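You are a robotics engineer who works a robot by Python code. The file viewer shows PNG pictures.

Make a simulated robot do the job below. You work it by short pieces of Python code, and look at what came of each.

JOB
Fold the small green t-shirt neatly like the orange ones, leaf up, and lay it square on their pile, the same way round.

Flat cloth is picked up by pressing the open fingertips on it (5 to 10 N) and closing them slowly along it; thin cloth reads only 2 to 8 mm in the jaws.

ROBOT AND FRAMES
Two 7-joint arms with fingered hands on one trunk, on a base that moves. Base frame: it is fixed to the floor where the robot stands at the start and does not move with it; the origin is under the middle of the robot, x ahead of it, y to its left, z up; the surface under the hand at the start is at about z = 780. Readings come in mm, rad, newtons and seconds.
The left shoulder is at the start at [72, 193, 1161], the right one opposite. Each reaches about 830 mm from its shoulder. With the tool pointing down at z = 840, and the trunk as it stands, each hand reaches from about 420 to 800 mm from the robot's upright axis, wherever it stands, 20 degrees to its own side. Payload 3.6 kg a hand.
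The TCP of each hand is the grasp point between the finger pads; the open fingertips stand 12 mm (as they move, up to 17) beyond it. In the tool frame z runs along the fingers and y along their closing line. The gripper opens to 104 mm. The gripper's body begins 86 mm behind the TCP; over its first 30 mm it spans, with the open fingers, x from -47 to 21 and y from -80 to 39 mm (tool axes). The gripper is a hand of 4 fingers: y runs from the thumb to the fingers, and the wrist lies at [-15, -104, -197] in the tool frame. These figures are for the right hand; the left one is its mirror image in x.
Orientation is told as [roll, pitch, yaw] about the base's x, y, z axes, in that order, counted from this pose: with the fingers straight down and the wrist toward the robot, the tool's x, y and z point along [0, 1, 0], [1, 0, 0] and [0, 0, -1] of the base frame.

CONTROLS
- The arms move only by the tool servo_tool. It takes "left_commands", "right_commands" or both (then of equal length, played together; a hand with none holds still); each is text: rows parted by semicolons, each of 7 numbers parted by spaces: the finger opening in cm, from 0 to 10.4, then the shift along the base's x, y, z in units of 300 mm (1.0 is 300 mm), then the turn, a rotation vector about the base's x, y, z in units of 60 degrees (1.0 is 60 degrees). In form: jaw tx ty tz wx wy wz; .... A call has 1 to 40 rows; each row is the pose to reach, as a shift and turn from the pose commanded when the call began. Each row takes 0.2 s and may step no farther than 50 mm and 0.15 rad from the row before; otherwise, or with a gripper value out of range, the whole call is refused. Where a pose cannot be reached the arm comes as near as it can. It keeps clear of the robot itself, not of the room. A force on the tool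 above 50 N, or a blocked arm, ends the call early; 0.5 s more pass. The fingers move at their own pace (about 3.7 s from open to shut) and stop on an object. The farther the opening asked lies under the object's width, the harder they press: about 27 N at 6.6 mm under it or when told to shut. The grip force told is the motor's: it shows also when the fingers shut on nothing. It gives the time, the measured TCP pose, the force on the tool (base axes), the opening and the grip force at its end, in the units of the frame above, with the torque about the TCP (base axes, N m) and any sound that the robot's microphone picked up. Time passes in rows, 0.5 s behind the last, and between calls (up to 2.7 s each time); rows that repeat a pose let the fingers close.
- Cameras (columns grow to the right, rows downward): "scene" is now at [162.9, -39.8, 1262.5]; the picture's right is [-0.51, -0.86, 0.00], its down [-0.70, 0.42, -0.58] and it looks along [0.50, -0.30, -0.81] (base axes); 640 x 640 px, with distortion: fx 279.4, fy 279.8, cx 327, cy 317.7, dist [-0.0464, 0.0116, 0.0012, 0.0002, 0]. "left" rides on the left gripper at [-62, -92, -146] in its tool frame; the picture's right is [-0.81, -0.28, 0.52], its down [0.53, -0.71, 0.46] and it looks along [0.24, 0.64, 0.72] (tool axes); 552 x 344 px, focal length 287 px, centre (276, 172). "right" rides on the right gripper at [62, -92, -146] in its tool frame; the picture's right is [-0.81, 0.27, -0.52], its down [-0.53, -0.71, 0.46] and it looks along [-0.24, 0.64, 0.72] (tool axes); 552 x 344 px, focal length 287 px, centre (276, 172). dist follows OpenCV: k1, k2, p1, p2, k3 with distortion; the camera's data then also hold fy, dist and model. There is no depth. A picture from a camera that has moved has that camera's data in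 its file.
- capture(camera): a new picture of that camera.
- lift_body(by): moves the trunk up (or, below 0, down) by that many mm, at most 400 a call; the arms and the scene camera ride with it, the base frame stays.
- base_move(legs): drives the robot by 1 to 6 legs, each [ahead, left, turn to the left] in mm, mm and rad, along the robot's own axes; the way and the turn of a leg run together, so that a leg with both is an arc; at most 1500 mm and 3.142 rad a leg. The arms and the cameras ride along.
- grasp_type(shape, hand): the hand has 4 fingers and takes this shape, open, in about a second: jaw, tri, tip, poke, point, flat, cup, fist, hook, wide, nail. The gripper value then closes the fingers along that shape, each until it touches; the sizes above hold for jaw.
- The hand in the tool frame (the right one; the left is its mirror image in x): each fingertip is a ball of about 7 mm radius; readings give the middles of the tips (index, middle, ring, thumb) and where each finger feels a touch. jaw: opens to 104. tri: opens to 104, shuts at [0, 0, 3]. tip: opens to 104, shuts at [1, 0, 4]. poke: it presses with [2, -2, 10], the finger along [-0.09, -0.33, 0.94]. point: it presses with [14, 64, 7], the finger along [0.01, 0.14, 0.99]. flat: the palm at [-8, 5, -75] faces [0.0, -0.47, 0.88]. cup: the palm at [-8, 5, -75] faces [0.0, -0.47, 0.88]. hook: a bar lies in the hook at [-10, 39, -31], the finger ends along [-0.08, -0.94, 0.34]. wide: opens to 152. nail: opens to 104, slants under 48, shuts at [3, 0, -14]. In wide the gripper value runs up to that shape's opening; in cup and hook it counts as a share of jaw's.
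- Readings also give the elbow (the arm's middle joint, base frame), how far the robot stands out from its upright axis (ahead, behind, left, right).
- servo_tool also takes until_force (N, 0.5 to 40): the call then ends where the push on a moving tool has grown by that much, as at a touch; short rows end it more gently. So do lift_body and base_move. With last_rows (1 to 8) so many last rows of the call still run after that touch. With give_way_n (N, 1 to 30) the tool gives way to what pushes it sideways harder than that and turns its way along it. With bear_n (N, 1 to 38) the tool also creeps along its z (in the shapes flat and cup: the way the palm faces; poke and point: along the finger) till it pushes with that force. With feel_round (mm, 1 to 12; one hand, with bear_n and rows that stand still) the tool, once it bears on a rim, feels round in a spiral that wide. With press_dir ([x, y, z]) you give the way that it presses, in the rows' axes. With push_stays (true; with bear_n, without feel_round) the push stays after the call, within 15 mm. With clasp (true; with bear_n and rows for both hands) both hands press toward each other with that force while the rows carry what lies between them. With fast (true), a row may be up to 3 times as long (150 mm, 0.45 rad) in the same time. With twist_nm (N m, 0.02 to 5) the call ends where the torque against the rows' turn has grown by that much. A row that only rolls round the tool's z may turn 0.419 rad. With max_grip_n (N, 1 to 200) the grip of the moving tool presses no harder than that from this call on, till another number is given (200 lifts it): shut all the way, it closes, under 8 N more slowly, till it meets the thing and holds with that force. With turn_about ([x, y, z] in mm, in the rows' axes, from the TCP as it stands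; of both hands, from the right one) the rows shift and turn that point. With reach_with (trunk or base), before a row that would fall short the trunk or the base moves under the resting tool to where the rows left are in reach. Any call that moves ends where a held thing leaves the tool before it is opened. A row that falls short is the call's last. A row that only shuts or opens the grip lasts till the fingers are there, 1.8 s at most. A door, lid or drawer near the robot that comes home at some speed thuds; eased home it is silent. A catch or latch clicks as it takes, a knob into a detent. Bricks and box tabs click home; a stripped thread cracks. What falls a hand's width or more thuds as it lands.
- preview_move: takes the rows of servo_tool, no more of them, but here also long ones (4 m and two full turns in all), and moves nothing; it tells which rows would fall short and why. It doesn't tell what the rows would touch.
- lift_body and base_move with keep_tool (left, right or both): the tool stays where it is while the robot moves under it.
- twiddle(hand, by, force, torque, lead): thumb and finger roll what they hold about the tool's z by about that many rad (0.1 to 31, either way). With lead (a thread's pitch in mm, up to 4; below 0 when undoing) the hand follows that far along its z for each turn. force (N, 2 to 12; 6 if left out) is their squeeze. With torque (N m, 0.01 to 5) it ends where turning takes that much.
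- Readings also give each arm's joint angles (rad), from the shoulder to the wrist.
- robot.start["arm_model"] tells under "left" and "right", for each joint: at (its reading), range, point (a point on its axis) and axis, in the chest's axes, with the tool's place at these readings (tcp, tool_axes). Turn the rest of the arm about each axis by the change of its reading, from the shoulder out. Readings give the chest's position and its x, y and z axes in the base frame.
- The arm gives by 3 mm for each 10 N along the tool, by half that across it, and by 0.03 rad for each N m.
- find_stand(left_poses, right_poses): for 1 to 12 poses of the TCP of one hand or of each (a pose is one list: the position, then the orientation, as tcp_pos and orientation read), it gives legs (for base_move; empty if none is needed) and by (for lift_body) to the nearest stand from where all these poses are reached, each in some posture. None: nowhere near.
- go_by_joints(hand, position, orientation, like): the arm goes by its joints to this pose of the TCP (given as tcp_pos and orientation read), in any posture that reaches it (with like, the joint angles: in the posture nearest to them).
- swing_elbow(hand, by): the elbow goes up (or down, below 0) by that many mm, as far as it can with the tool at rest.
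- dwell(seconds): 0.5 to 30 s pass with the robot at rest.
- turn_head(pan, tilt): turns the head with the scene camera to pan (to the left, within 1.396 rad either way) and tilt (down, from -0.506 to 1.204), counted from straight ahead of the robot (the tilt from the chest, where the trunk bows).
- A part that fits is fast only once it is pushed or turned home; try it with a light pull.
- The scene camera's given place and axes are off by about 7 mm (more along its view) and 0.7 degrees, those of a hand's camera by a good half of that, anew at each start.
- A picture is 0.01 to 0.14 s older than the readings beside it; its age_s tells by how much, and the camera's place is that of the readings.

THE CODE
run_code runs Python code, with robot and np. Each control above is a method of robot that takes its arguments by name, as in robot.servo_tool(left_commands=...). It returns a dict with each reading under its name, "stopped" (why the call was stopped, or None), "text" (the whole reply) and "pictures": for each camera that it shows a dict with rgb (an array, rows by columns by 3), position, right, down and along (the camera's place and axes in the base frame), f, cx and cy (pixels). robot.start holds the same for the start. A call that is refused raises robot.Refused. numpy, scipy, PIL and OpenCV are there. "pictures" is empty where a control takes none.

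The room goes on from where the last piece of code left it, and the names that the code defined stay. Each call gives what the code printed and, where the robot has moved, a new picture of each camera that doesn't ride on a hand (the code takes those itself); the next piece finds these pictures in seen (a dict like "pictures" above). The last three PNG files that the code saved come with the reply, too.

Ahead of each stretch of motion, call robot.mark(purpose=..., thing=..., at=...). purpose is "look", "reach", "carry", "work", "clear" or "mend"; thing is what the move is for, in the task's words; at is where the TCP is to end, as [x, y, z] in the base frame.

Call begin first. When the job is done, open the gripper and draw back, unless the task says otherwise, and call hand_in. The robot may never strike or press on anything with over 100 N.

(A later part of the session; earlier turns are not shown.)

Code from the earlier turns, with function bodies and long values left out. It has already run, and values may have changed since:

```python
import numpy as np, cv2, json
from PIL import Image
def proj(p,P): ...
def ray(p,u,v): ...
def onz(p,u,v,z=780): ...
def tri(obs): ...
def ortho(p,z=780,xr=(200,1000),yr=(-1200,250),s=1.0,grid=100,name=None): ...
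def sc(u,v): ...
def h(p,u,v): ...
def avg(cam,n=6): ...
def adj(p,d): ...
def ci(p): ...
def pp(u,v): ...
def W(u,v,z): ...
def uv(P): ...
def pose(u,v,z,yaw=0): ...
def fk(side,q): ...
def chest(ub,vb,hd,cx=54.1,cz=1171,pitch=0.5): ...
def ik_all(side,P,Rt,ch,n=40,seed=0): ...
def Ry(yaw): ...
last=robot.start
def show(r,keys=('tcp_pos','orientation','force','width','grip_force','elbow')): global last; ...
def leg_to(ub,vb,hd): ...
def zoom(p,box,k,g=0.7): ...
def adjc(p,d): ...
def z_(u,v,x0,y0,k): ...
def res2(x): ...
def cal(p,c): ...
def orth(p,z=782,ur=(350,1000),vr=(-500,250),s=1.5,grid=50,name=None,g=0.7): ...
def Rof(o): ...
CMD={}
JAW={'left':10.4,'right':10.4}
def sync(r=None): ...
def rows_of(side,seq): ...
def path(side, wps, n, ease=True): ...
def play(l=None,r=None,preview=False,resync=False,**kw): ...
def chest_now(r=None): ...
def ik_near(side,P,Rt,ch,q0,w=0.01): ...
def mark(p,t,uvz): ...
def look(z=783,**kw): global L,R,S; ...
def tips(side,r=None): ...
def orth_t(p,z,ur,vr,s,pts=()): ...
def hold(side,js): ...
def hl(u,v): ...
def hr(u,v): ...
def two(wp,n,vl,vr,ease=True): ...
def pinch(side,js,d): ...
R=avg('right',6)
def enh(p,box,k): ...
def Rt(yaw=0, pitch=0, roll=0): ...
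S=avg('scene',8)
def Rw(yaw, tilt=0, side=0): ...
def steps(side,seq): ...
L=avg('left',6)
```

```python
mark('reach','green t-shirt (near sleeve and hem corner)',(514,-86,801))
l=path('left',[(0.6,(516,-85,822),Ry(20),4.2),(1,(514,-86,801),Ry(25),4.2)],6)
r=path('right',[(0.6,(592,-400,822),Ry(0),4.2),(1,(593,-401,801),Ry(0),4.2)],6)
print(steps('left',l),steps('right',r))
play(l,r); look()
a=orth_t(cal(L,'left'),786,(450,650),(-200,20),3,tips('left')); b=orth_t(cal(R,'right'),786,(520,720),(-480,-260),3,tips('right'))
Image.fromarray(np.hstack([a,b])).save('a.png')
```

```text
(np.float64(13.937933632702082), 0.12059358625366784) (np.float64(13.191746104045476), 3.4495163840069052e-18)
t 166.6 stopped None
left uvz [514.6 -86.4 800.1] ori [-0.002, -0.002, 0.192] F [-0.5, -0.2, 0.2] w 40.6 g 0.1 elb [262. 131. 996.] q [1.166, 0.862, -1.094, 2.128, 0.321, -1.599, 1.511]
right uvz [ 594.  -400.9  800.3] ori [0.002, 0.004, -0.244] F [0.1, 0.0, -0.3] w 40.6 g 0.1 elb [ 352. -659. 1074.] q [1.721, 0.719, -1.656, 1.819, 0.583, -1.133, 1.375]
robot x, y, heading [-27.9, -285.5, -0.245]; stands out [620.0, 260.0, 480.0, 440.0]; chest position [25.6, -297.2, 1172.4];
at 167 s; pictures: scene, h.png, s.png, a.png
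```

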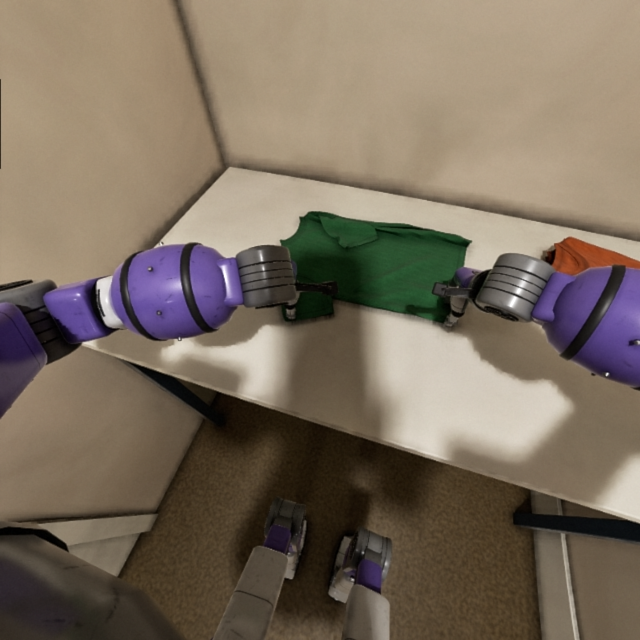

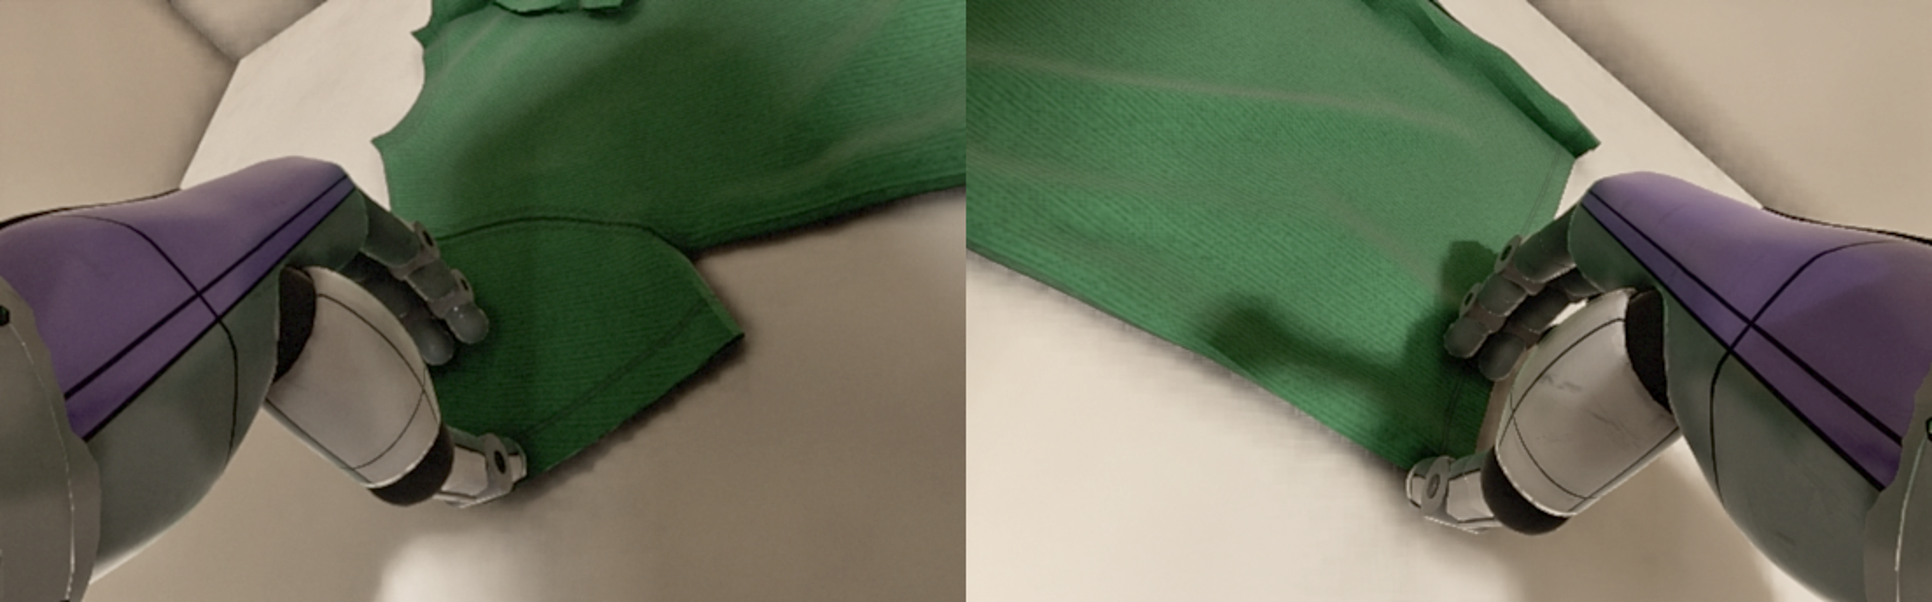

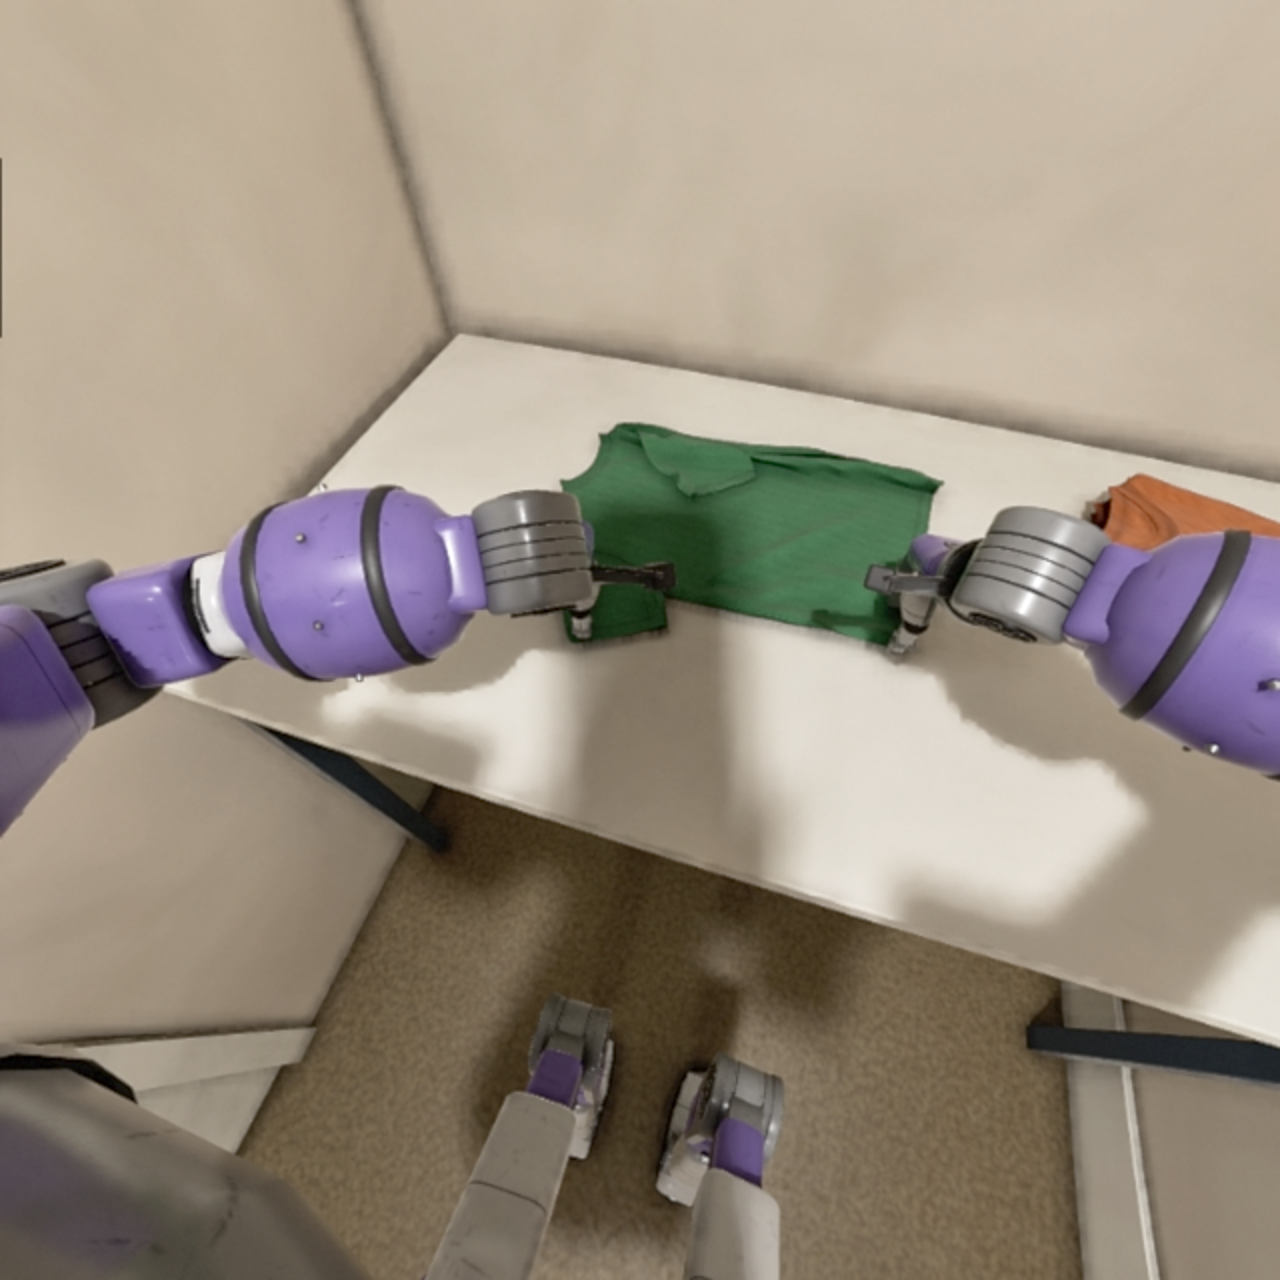

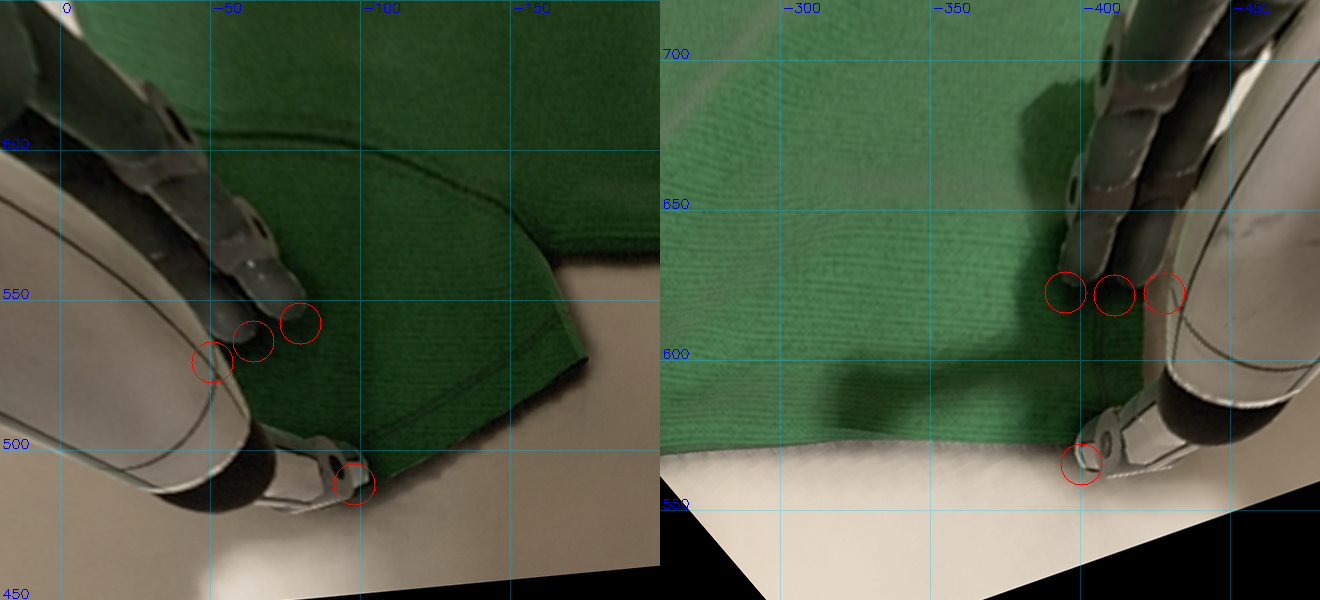

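```python
mark('work','green t-shirt (pinch near sleeve and hem corner)',(524,-81,792))
js=np.r_[[4.2]*5,np.linspace(4.2,0,12)[1:],0,0]
dl=CMD['left'][1][:,1]*10; dr=CMD['right'][1][:,1]*8
res=play(pinch('left',js,dl),pinch('right',js,dr),bear_n=6.5,resync=True); look()
```

```text
t 173.1 stopped None
left uvz [523.9 -81.5 792.6] ori [-0.004, -0.009, 0.19] F [-1.0, 0.8, 6.3] w 5.2 g 27.7 elb [262. 129. 994.] q [1.159, 0.855, -1.089, 2.079, 0.311, -1.557, 1.494]
right uvz [ 602.7 -399.9  791.7] ori [0.005, -0.005, -0.244] F [-0.3, 0.4, 8.1] w 4.6 g 27.5 elb [ 353. -653. 1068.] q [1.7, 0.7, -1.648, 1.766, 0.567, -1.101, 1.365]
robot x, y, heading [-27.9, -285.5, -0.245]; stands out [610.0, 260.0, 480.0, 440.0]; chest position [24.5, -296.7, 1172.5];
at 175 s; pictures: scene, h.png, s.png
```

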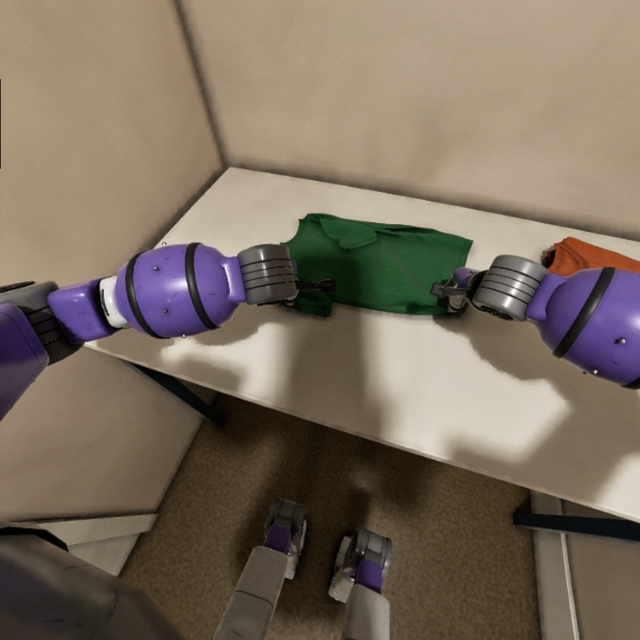

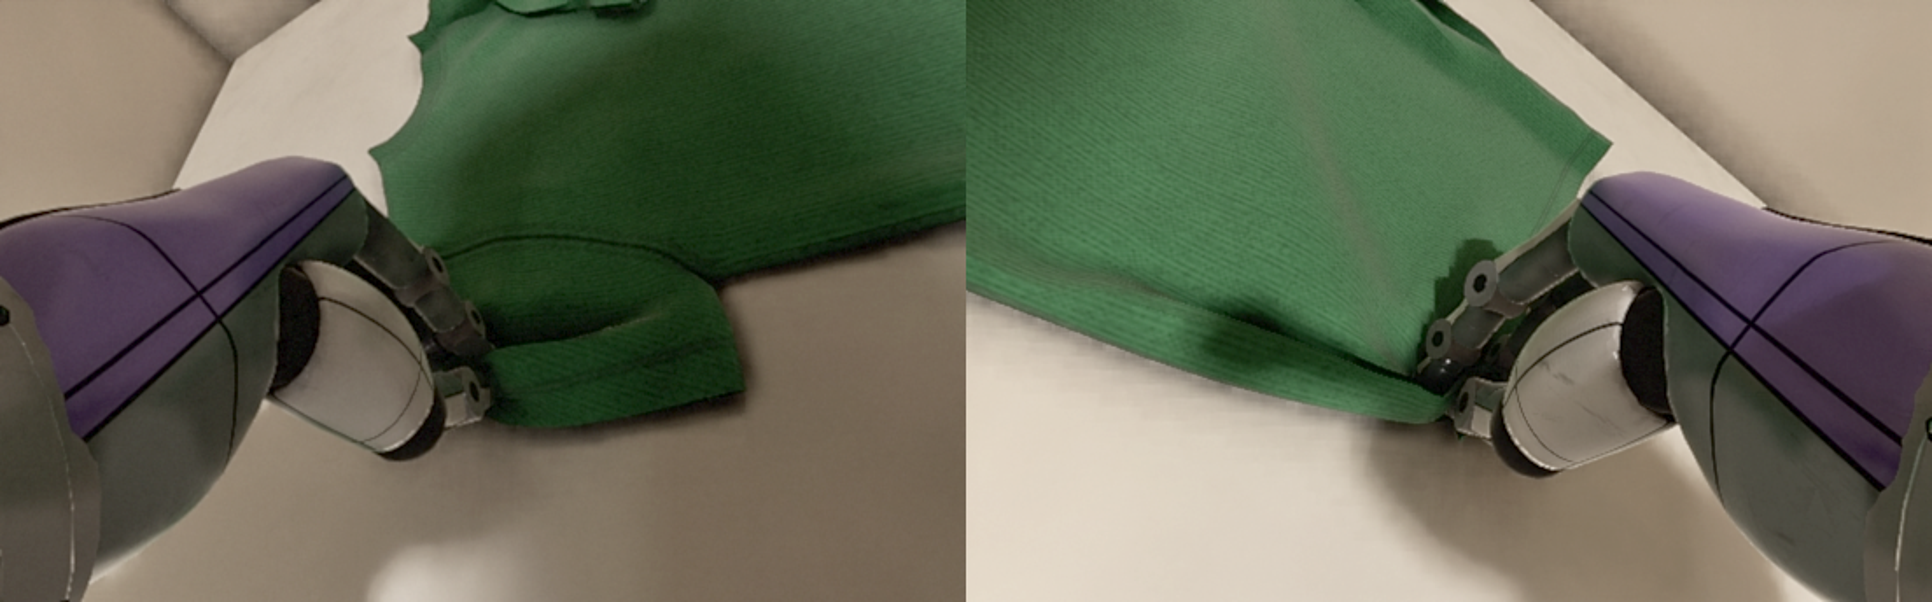

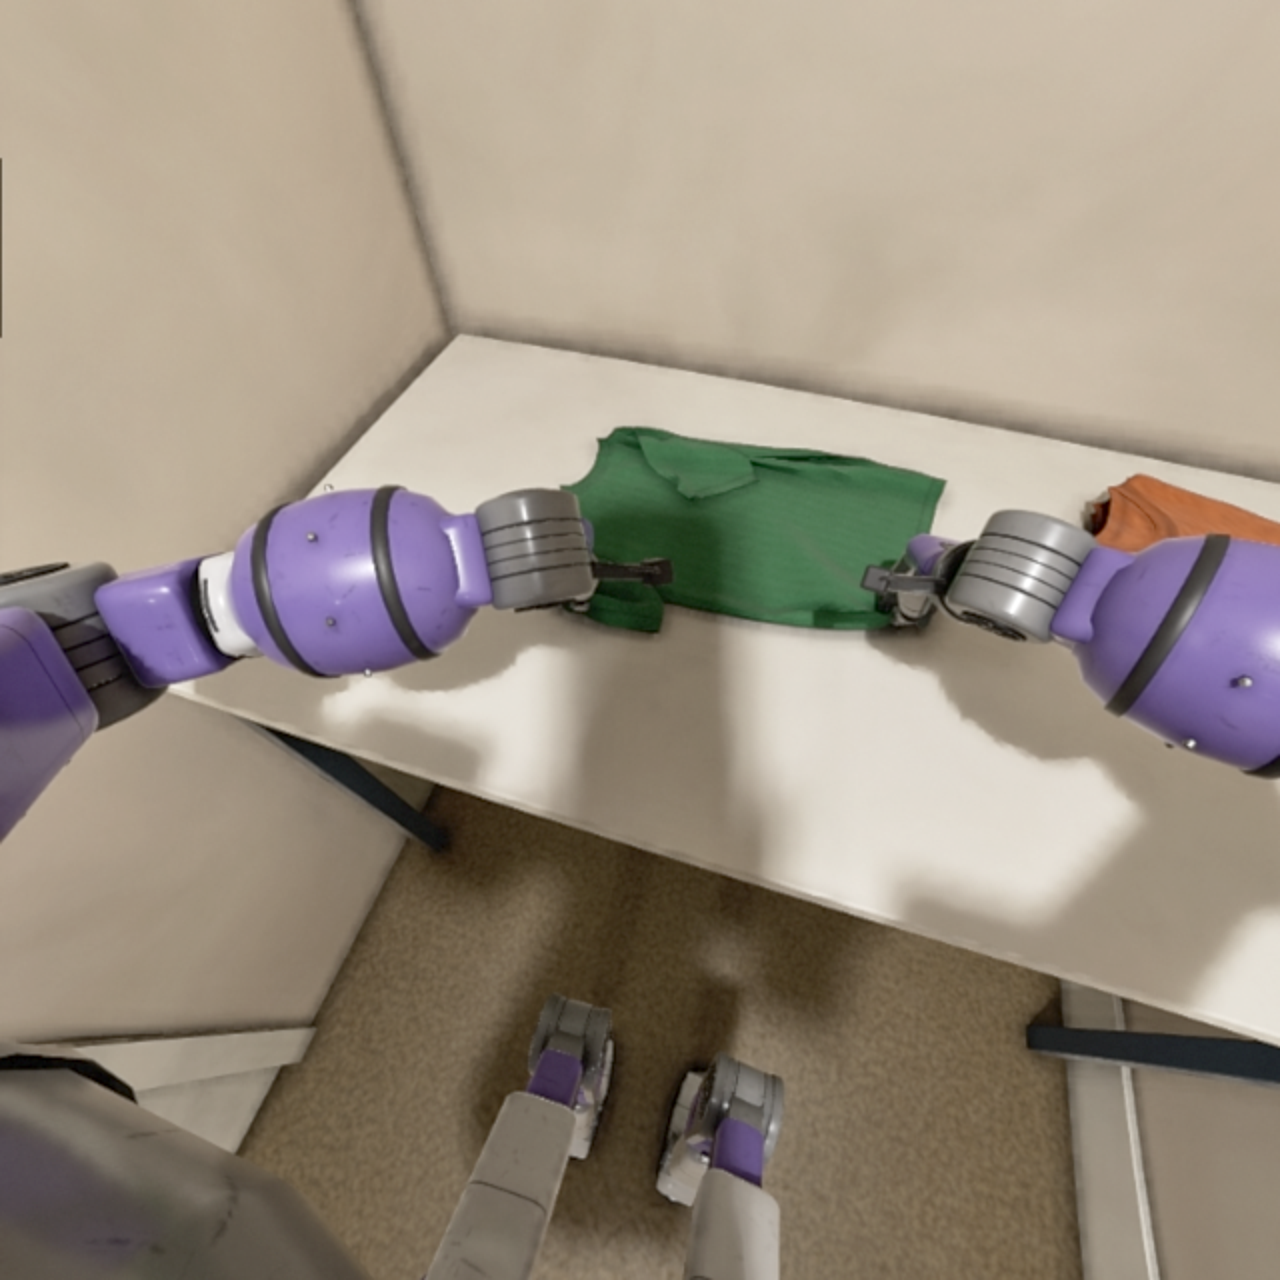

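```python
a=orth(cal(S,'scene'),786,(450,920),(-500,80),2,name='a.png')
c=orth(cal(R,'right'),786,(450,920),(-500,80),2,name='c.png')
b=orth(cal(L,'left'),786,(450,920),(-500,80),2,name='b.png')
```

```text
at 175 s; pictures: a.png, c.png, b.png
```

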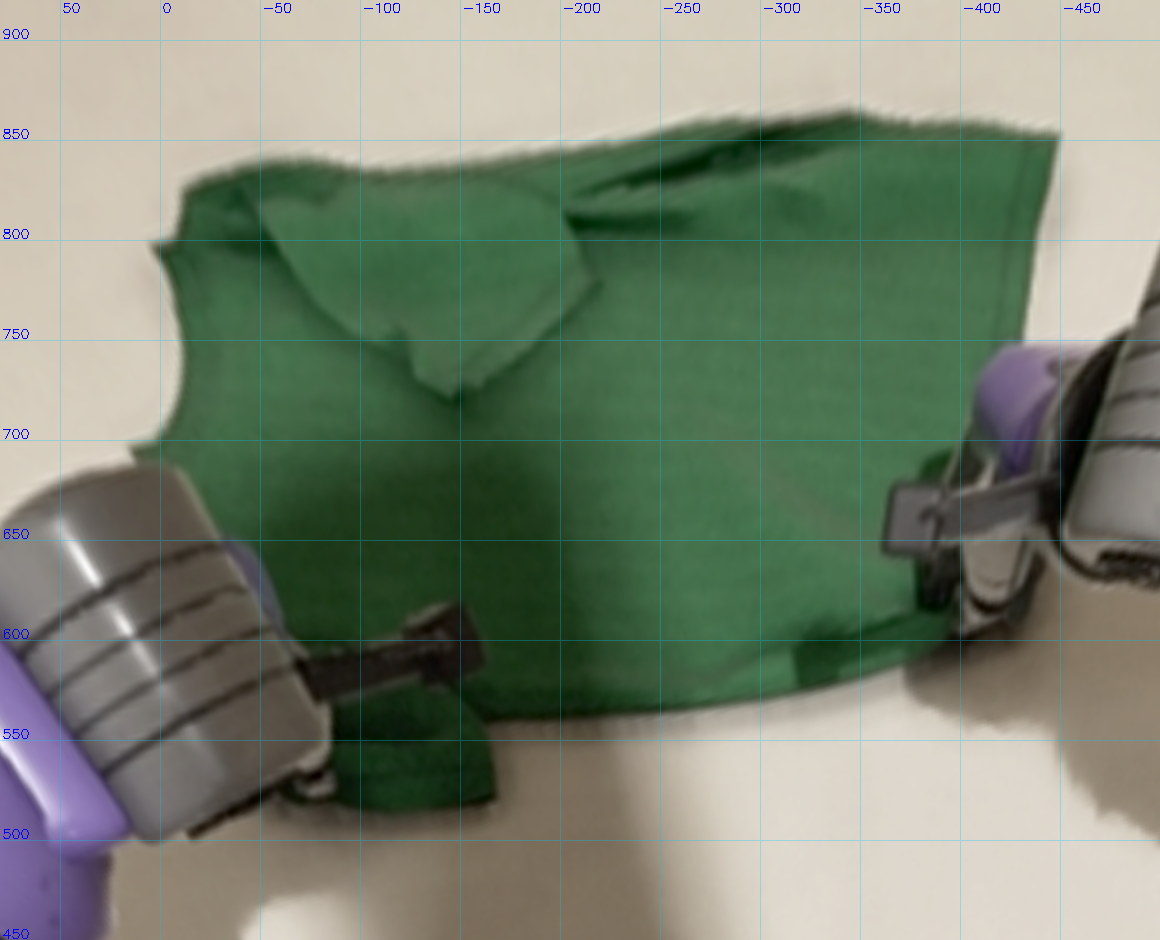

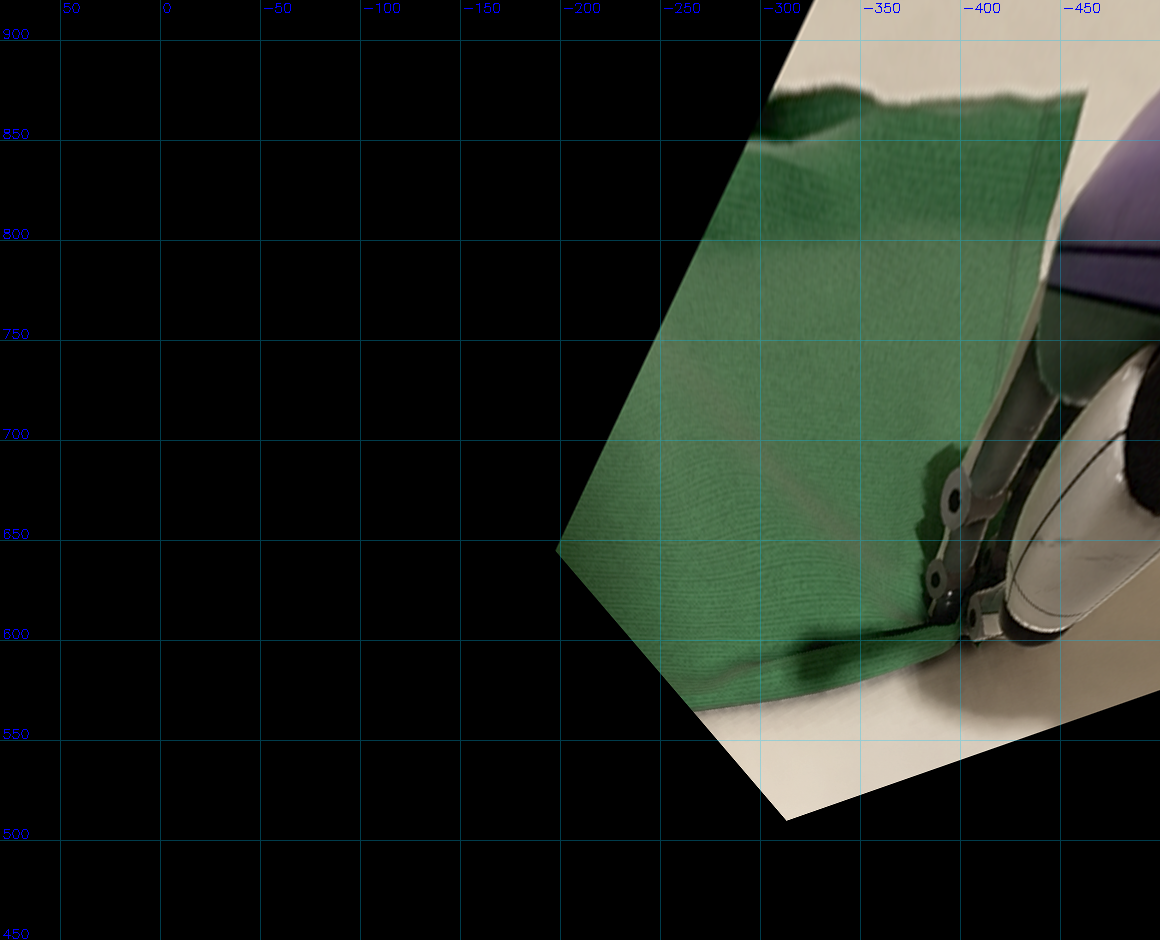

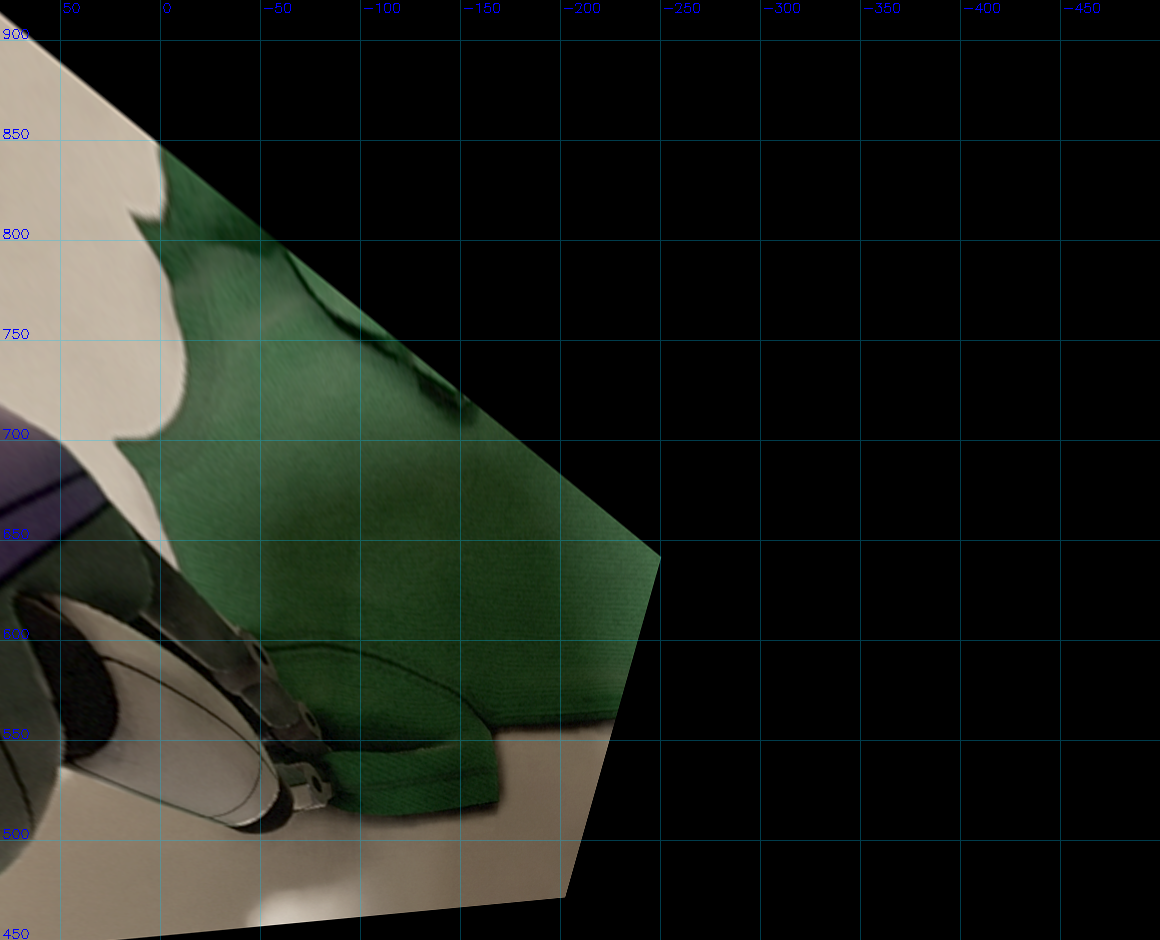

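```python
mark('work','green t-shirt (near side fold)',(764,-68,812))
l=path('left',[(0.42,(572,-79,858),Ry(16),0),(0.8,(645,-74,912),Ry(2),0),(1,(684,-72,903),Ry(-6),0)],12)
r=path('right',[(0.42,(622,-402,827),Ry(0),0),(0.8,(662,-405,855),Ry(0),0),(1,(684,-405,851),Ry(0),0)],12)
print(steps('left',l),steps('right',r))
res=play(l,r,resync=True); look()
a=orth(cal(S,'scene'),786,(450,920),(-500,80),2,name='a.png')
```

```text
(np.float64(29.416829805243136), 0.07324520885740302) (np.float64(15.702215148995133), 0.0018591893965428073)
t 177.6 stopped None
left uvz [684.2 -72.1 900.1] ori [0.003, 0.014, -0.344] F [-0.7, -0.8, 0.1] w 2.3 g 27.2 elb [ 339.   99. 1054.] q [1.552, 0.724, -0.974, 1.511, 0.845, -1.223, 0.553]
right uvz [ 683.7 -405.5  846.9] ori [-0.009, 0.009, -0.243] F [0.1, 0.4, -0.3] w 2.6 g 27.1 elb [ 382. -624. 1098.] q [1.833, 0.585, -1.587, 1.468, 0.817, -1.058, 1.096]
robot x, y, heading [-27.9, -285.5, -0.245]; stands out [690.0, 260.0, 460.0, 410.0]; chest position [25.7, -297.1, 1172.3];
at 179 s; pictures: scene, h.png, s.png, a.png
```

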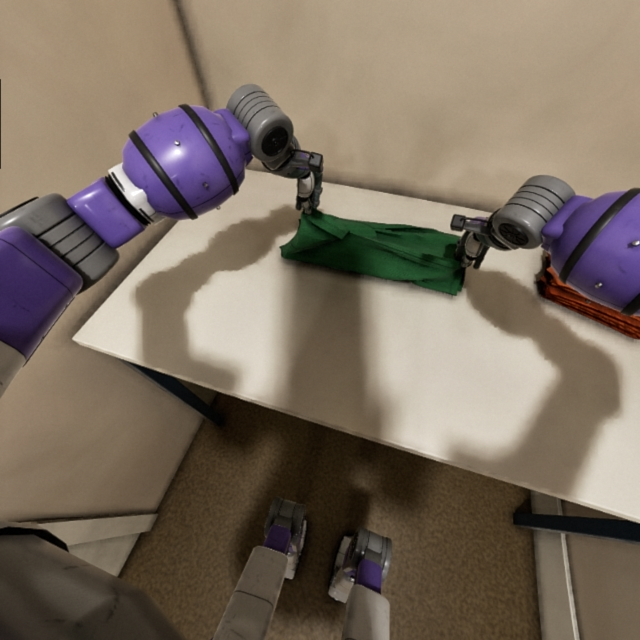

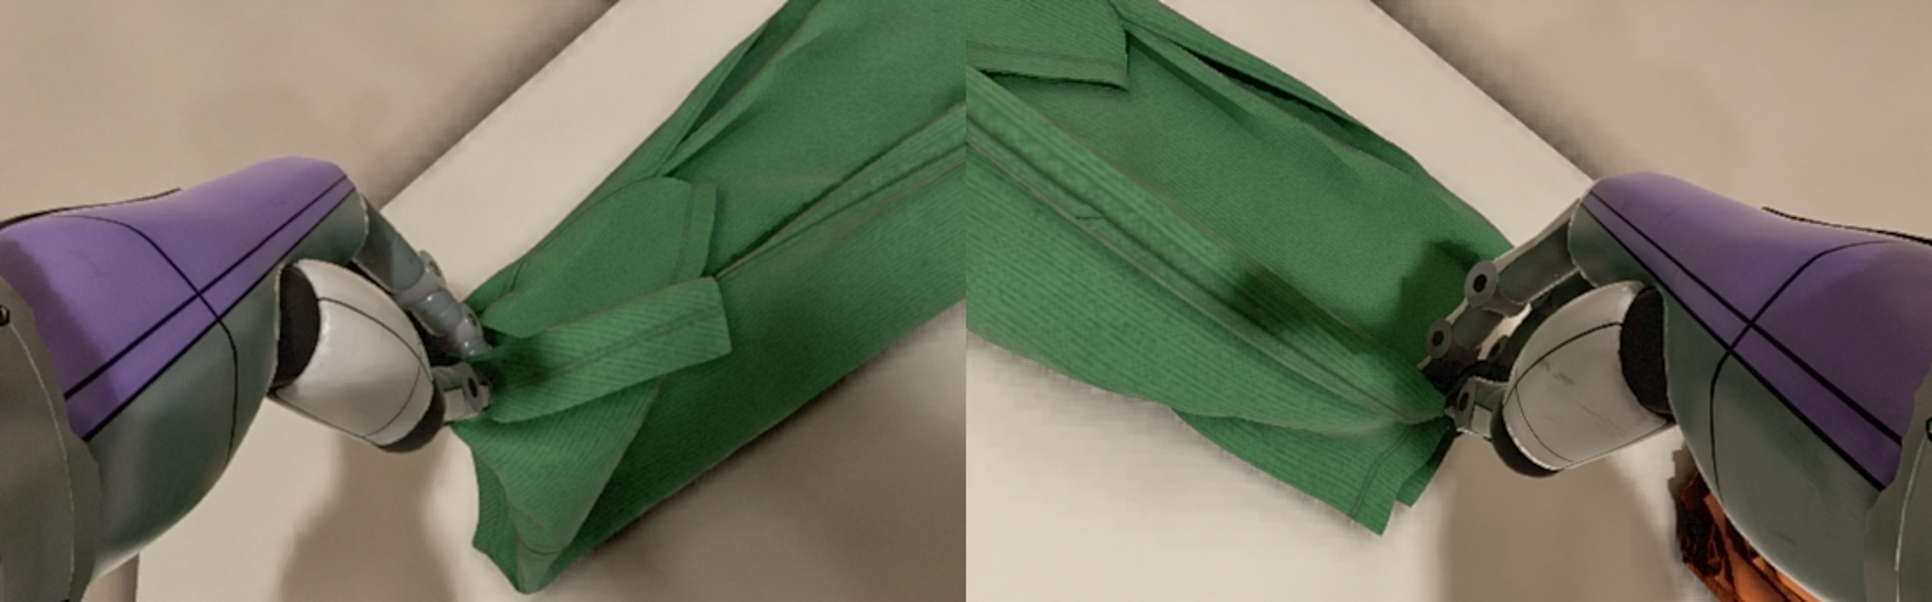

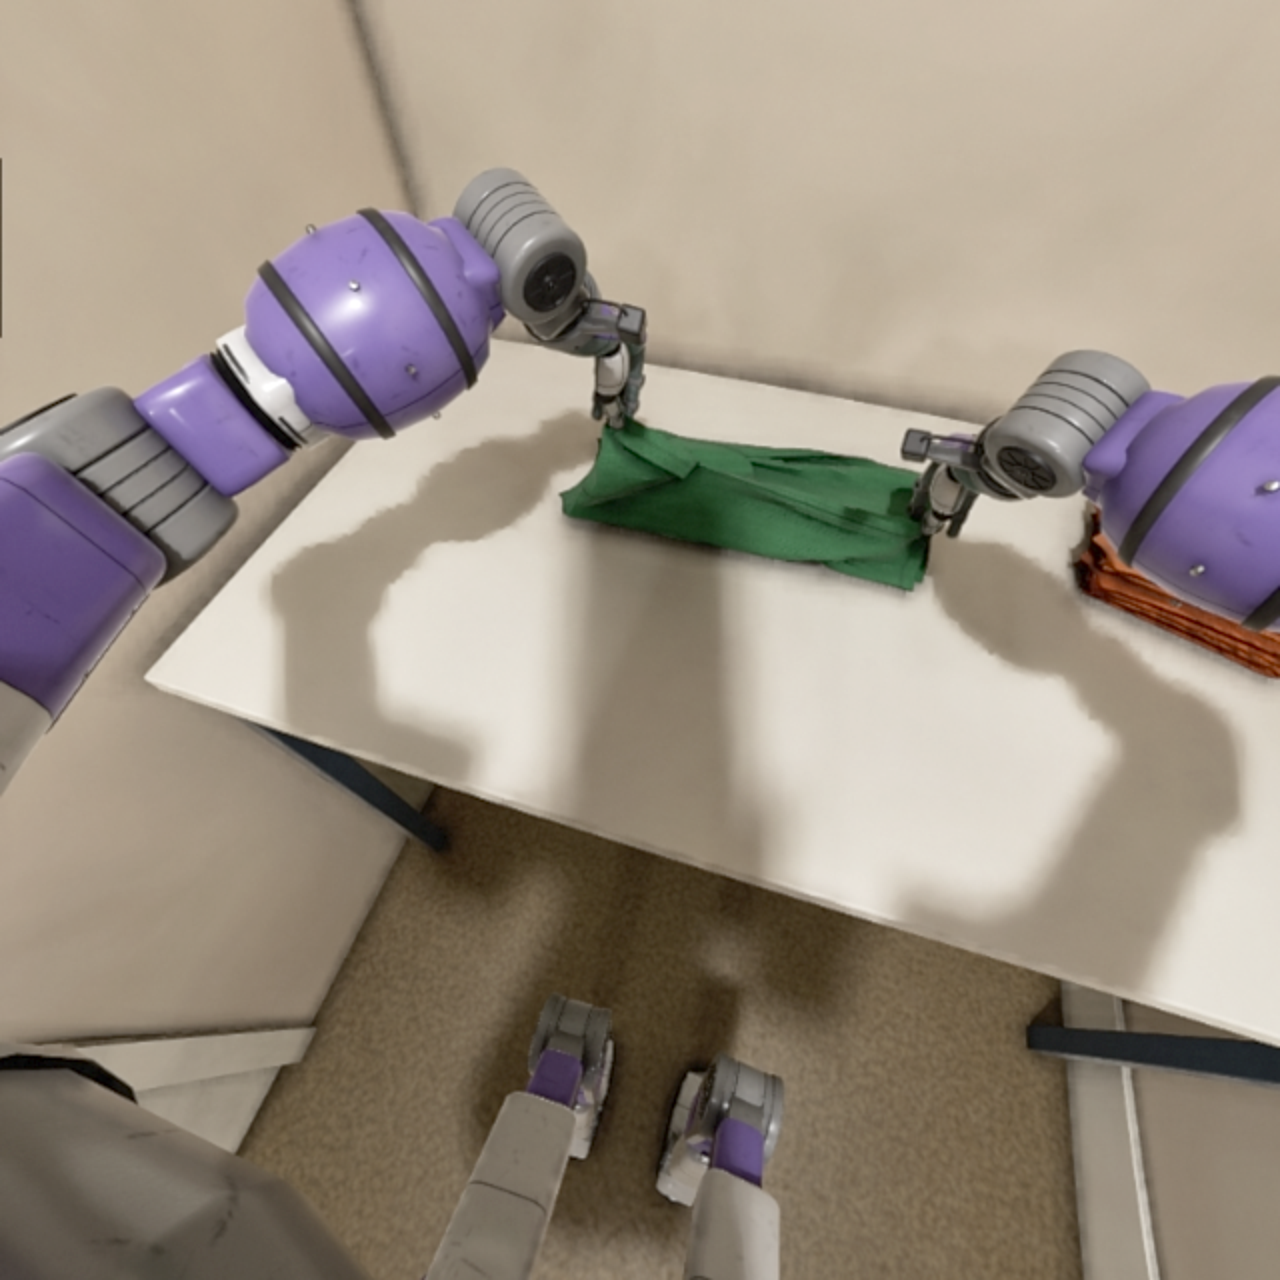

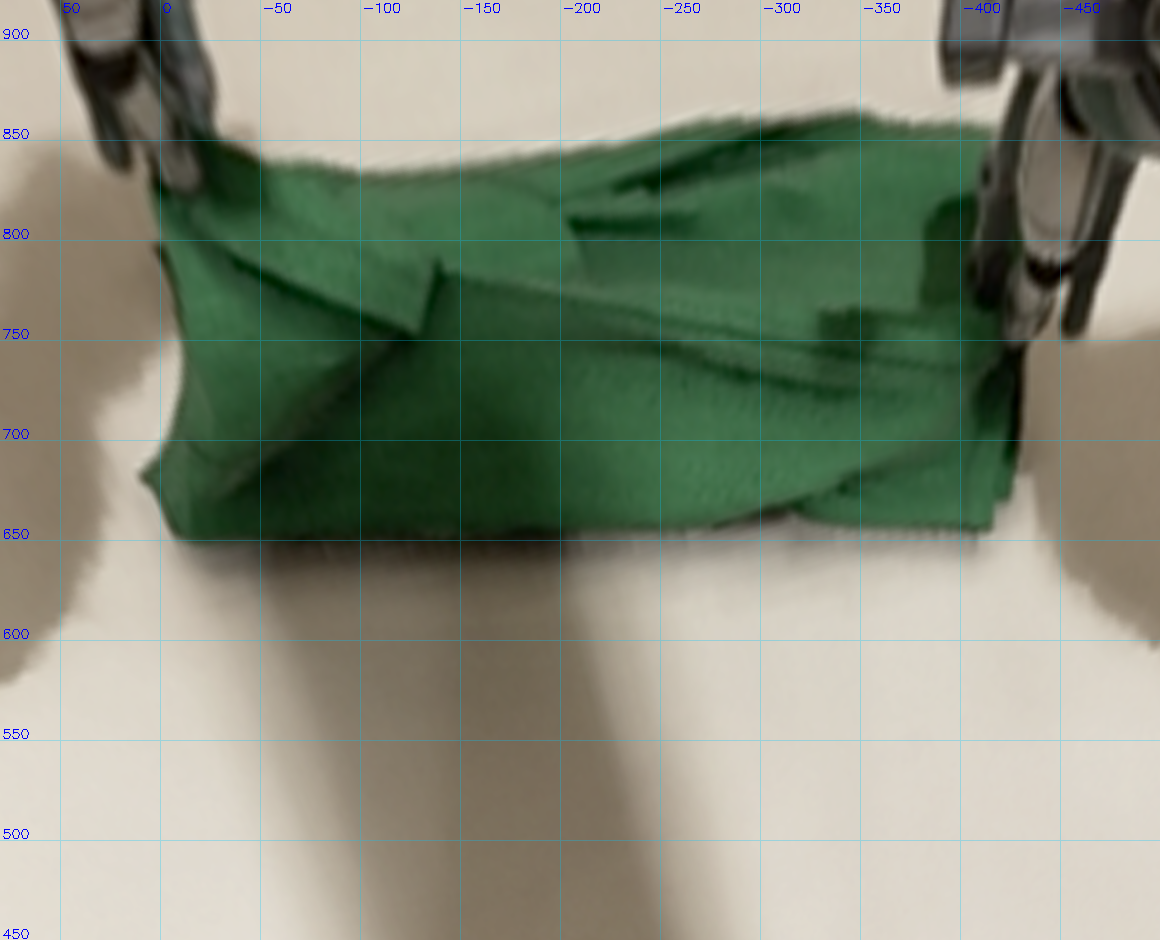

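```python
l=path('left',[(0.5,(733,-70,865),Ry(-14),0),(1,(766,-68,815),Ry(-20),0)],9)
r=path('right',[(0.5,(714,-406,830),Ry(0),0),(1,(732,-407,805),Ry(0),0)],9)
print(steps('left',l),steps('right',r))
res=play(l,r,resync=True); look()
a=orth(cal(S,'scene'),786,(550,920),(-500,80),2,name='a.png')
```

```text
(np.float64(16.906540764985426), 0.038136619106381414) (np.float64(9.387125982684406), 0.003816692384569623)
t 181.0 stopped None
left uvz [765.4 -68.1 814.4] ori [0.002, -0.004, -0.59] F [-0.4, -0.5, 0.2] w 2.3 g 26.7 elb [ 386.   12. 1045.] q [1.604, 0.407, -0.948, 0.716, 1.101, -0.869, -0.204]
right uvz [ 731.8 -408.   804.4] ori [0.005, -0.004, -0.244] F [0.0, 0.7, -0.1] w 2.6 g 27.1 elb [ 395. -581. 1074.] q [1.763, 0.44, -1.567, 1.115, 0.848, -0.88, 0.948]
robot x, y, heading [-27.9, -285.5, -0.245]; stands out [780.0, 260.0, 360.0, 360.0]; chest position [25.7, -297.2, 1172.3];
at 181 s; pictures: scene, h.png, s.png, a.png
```

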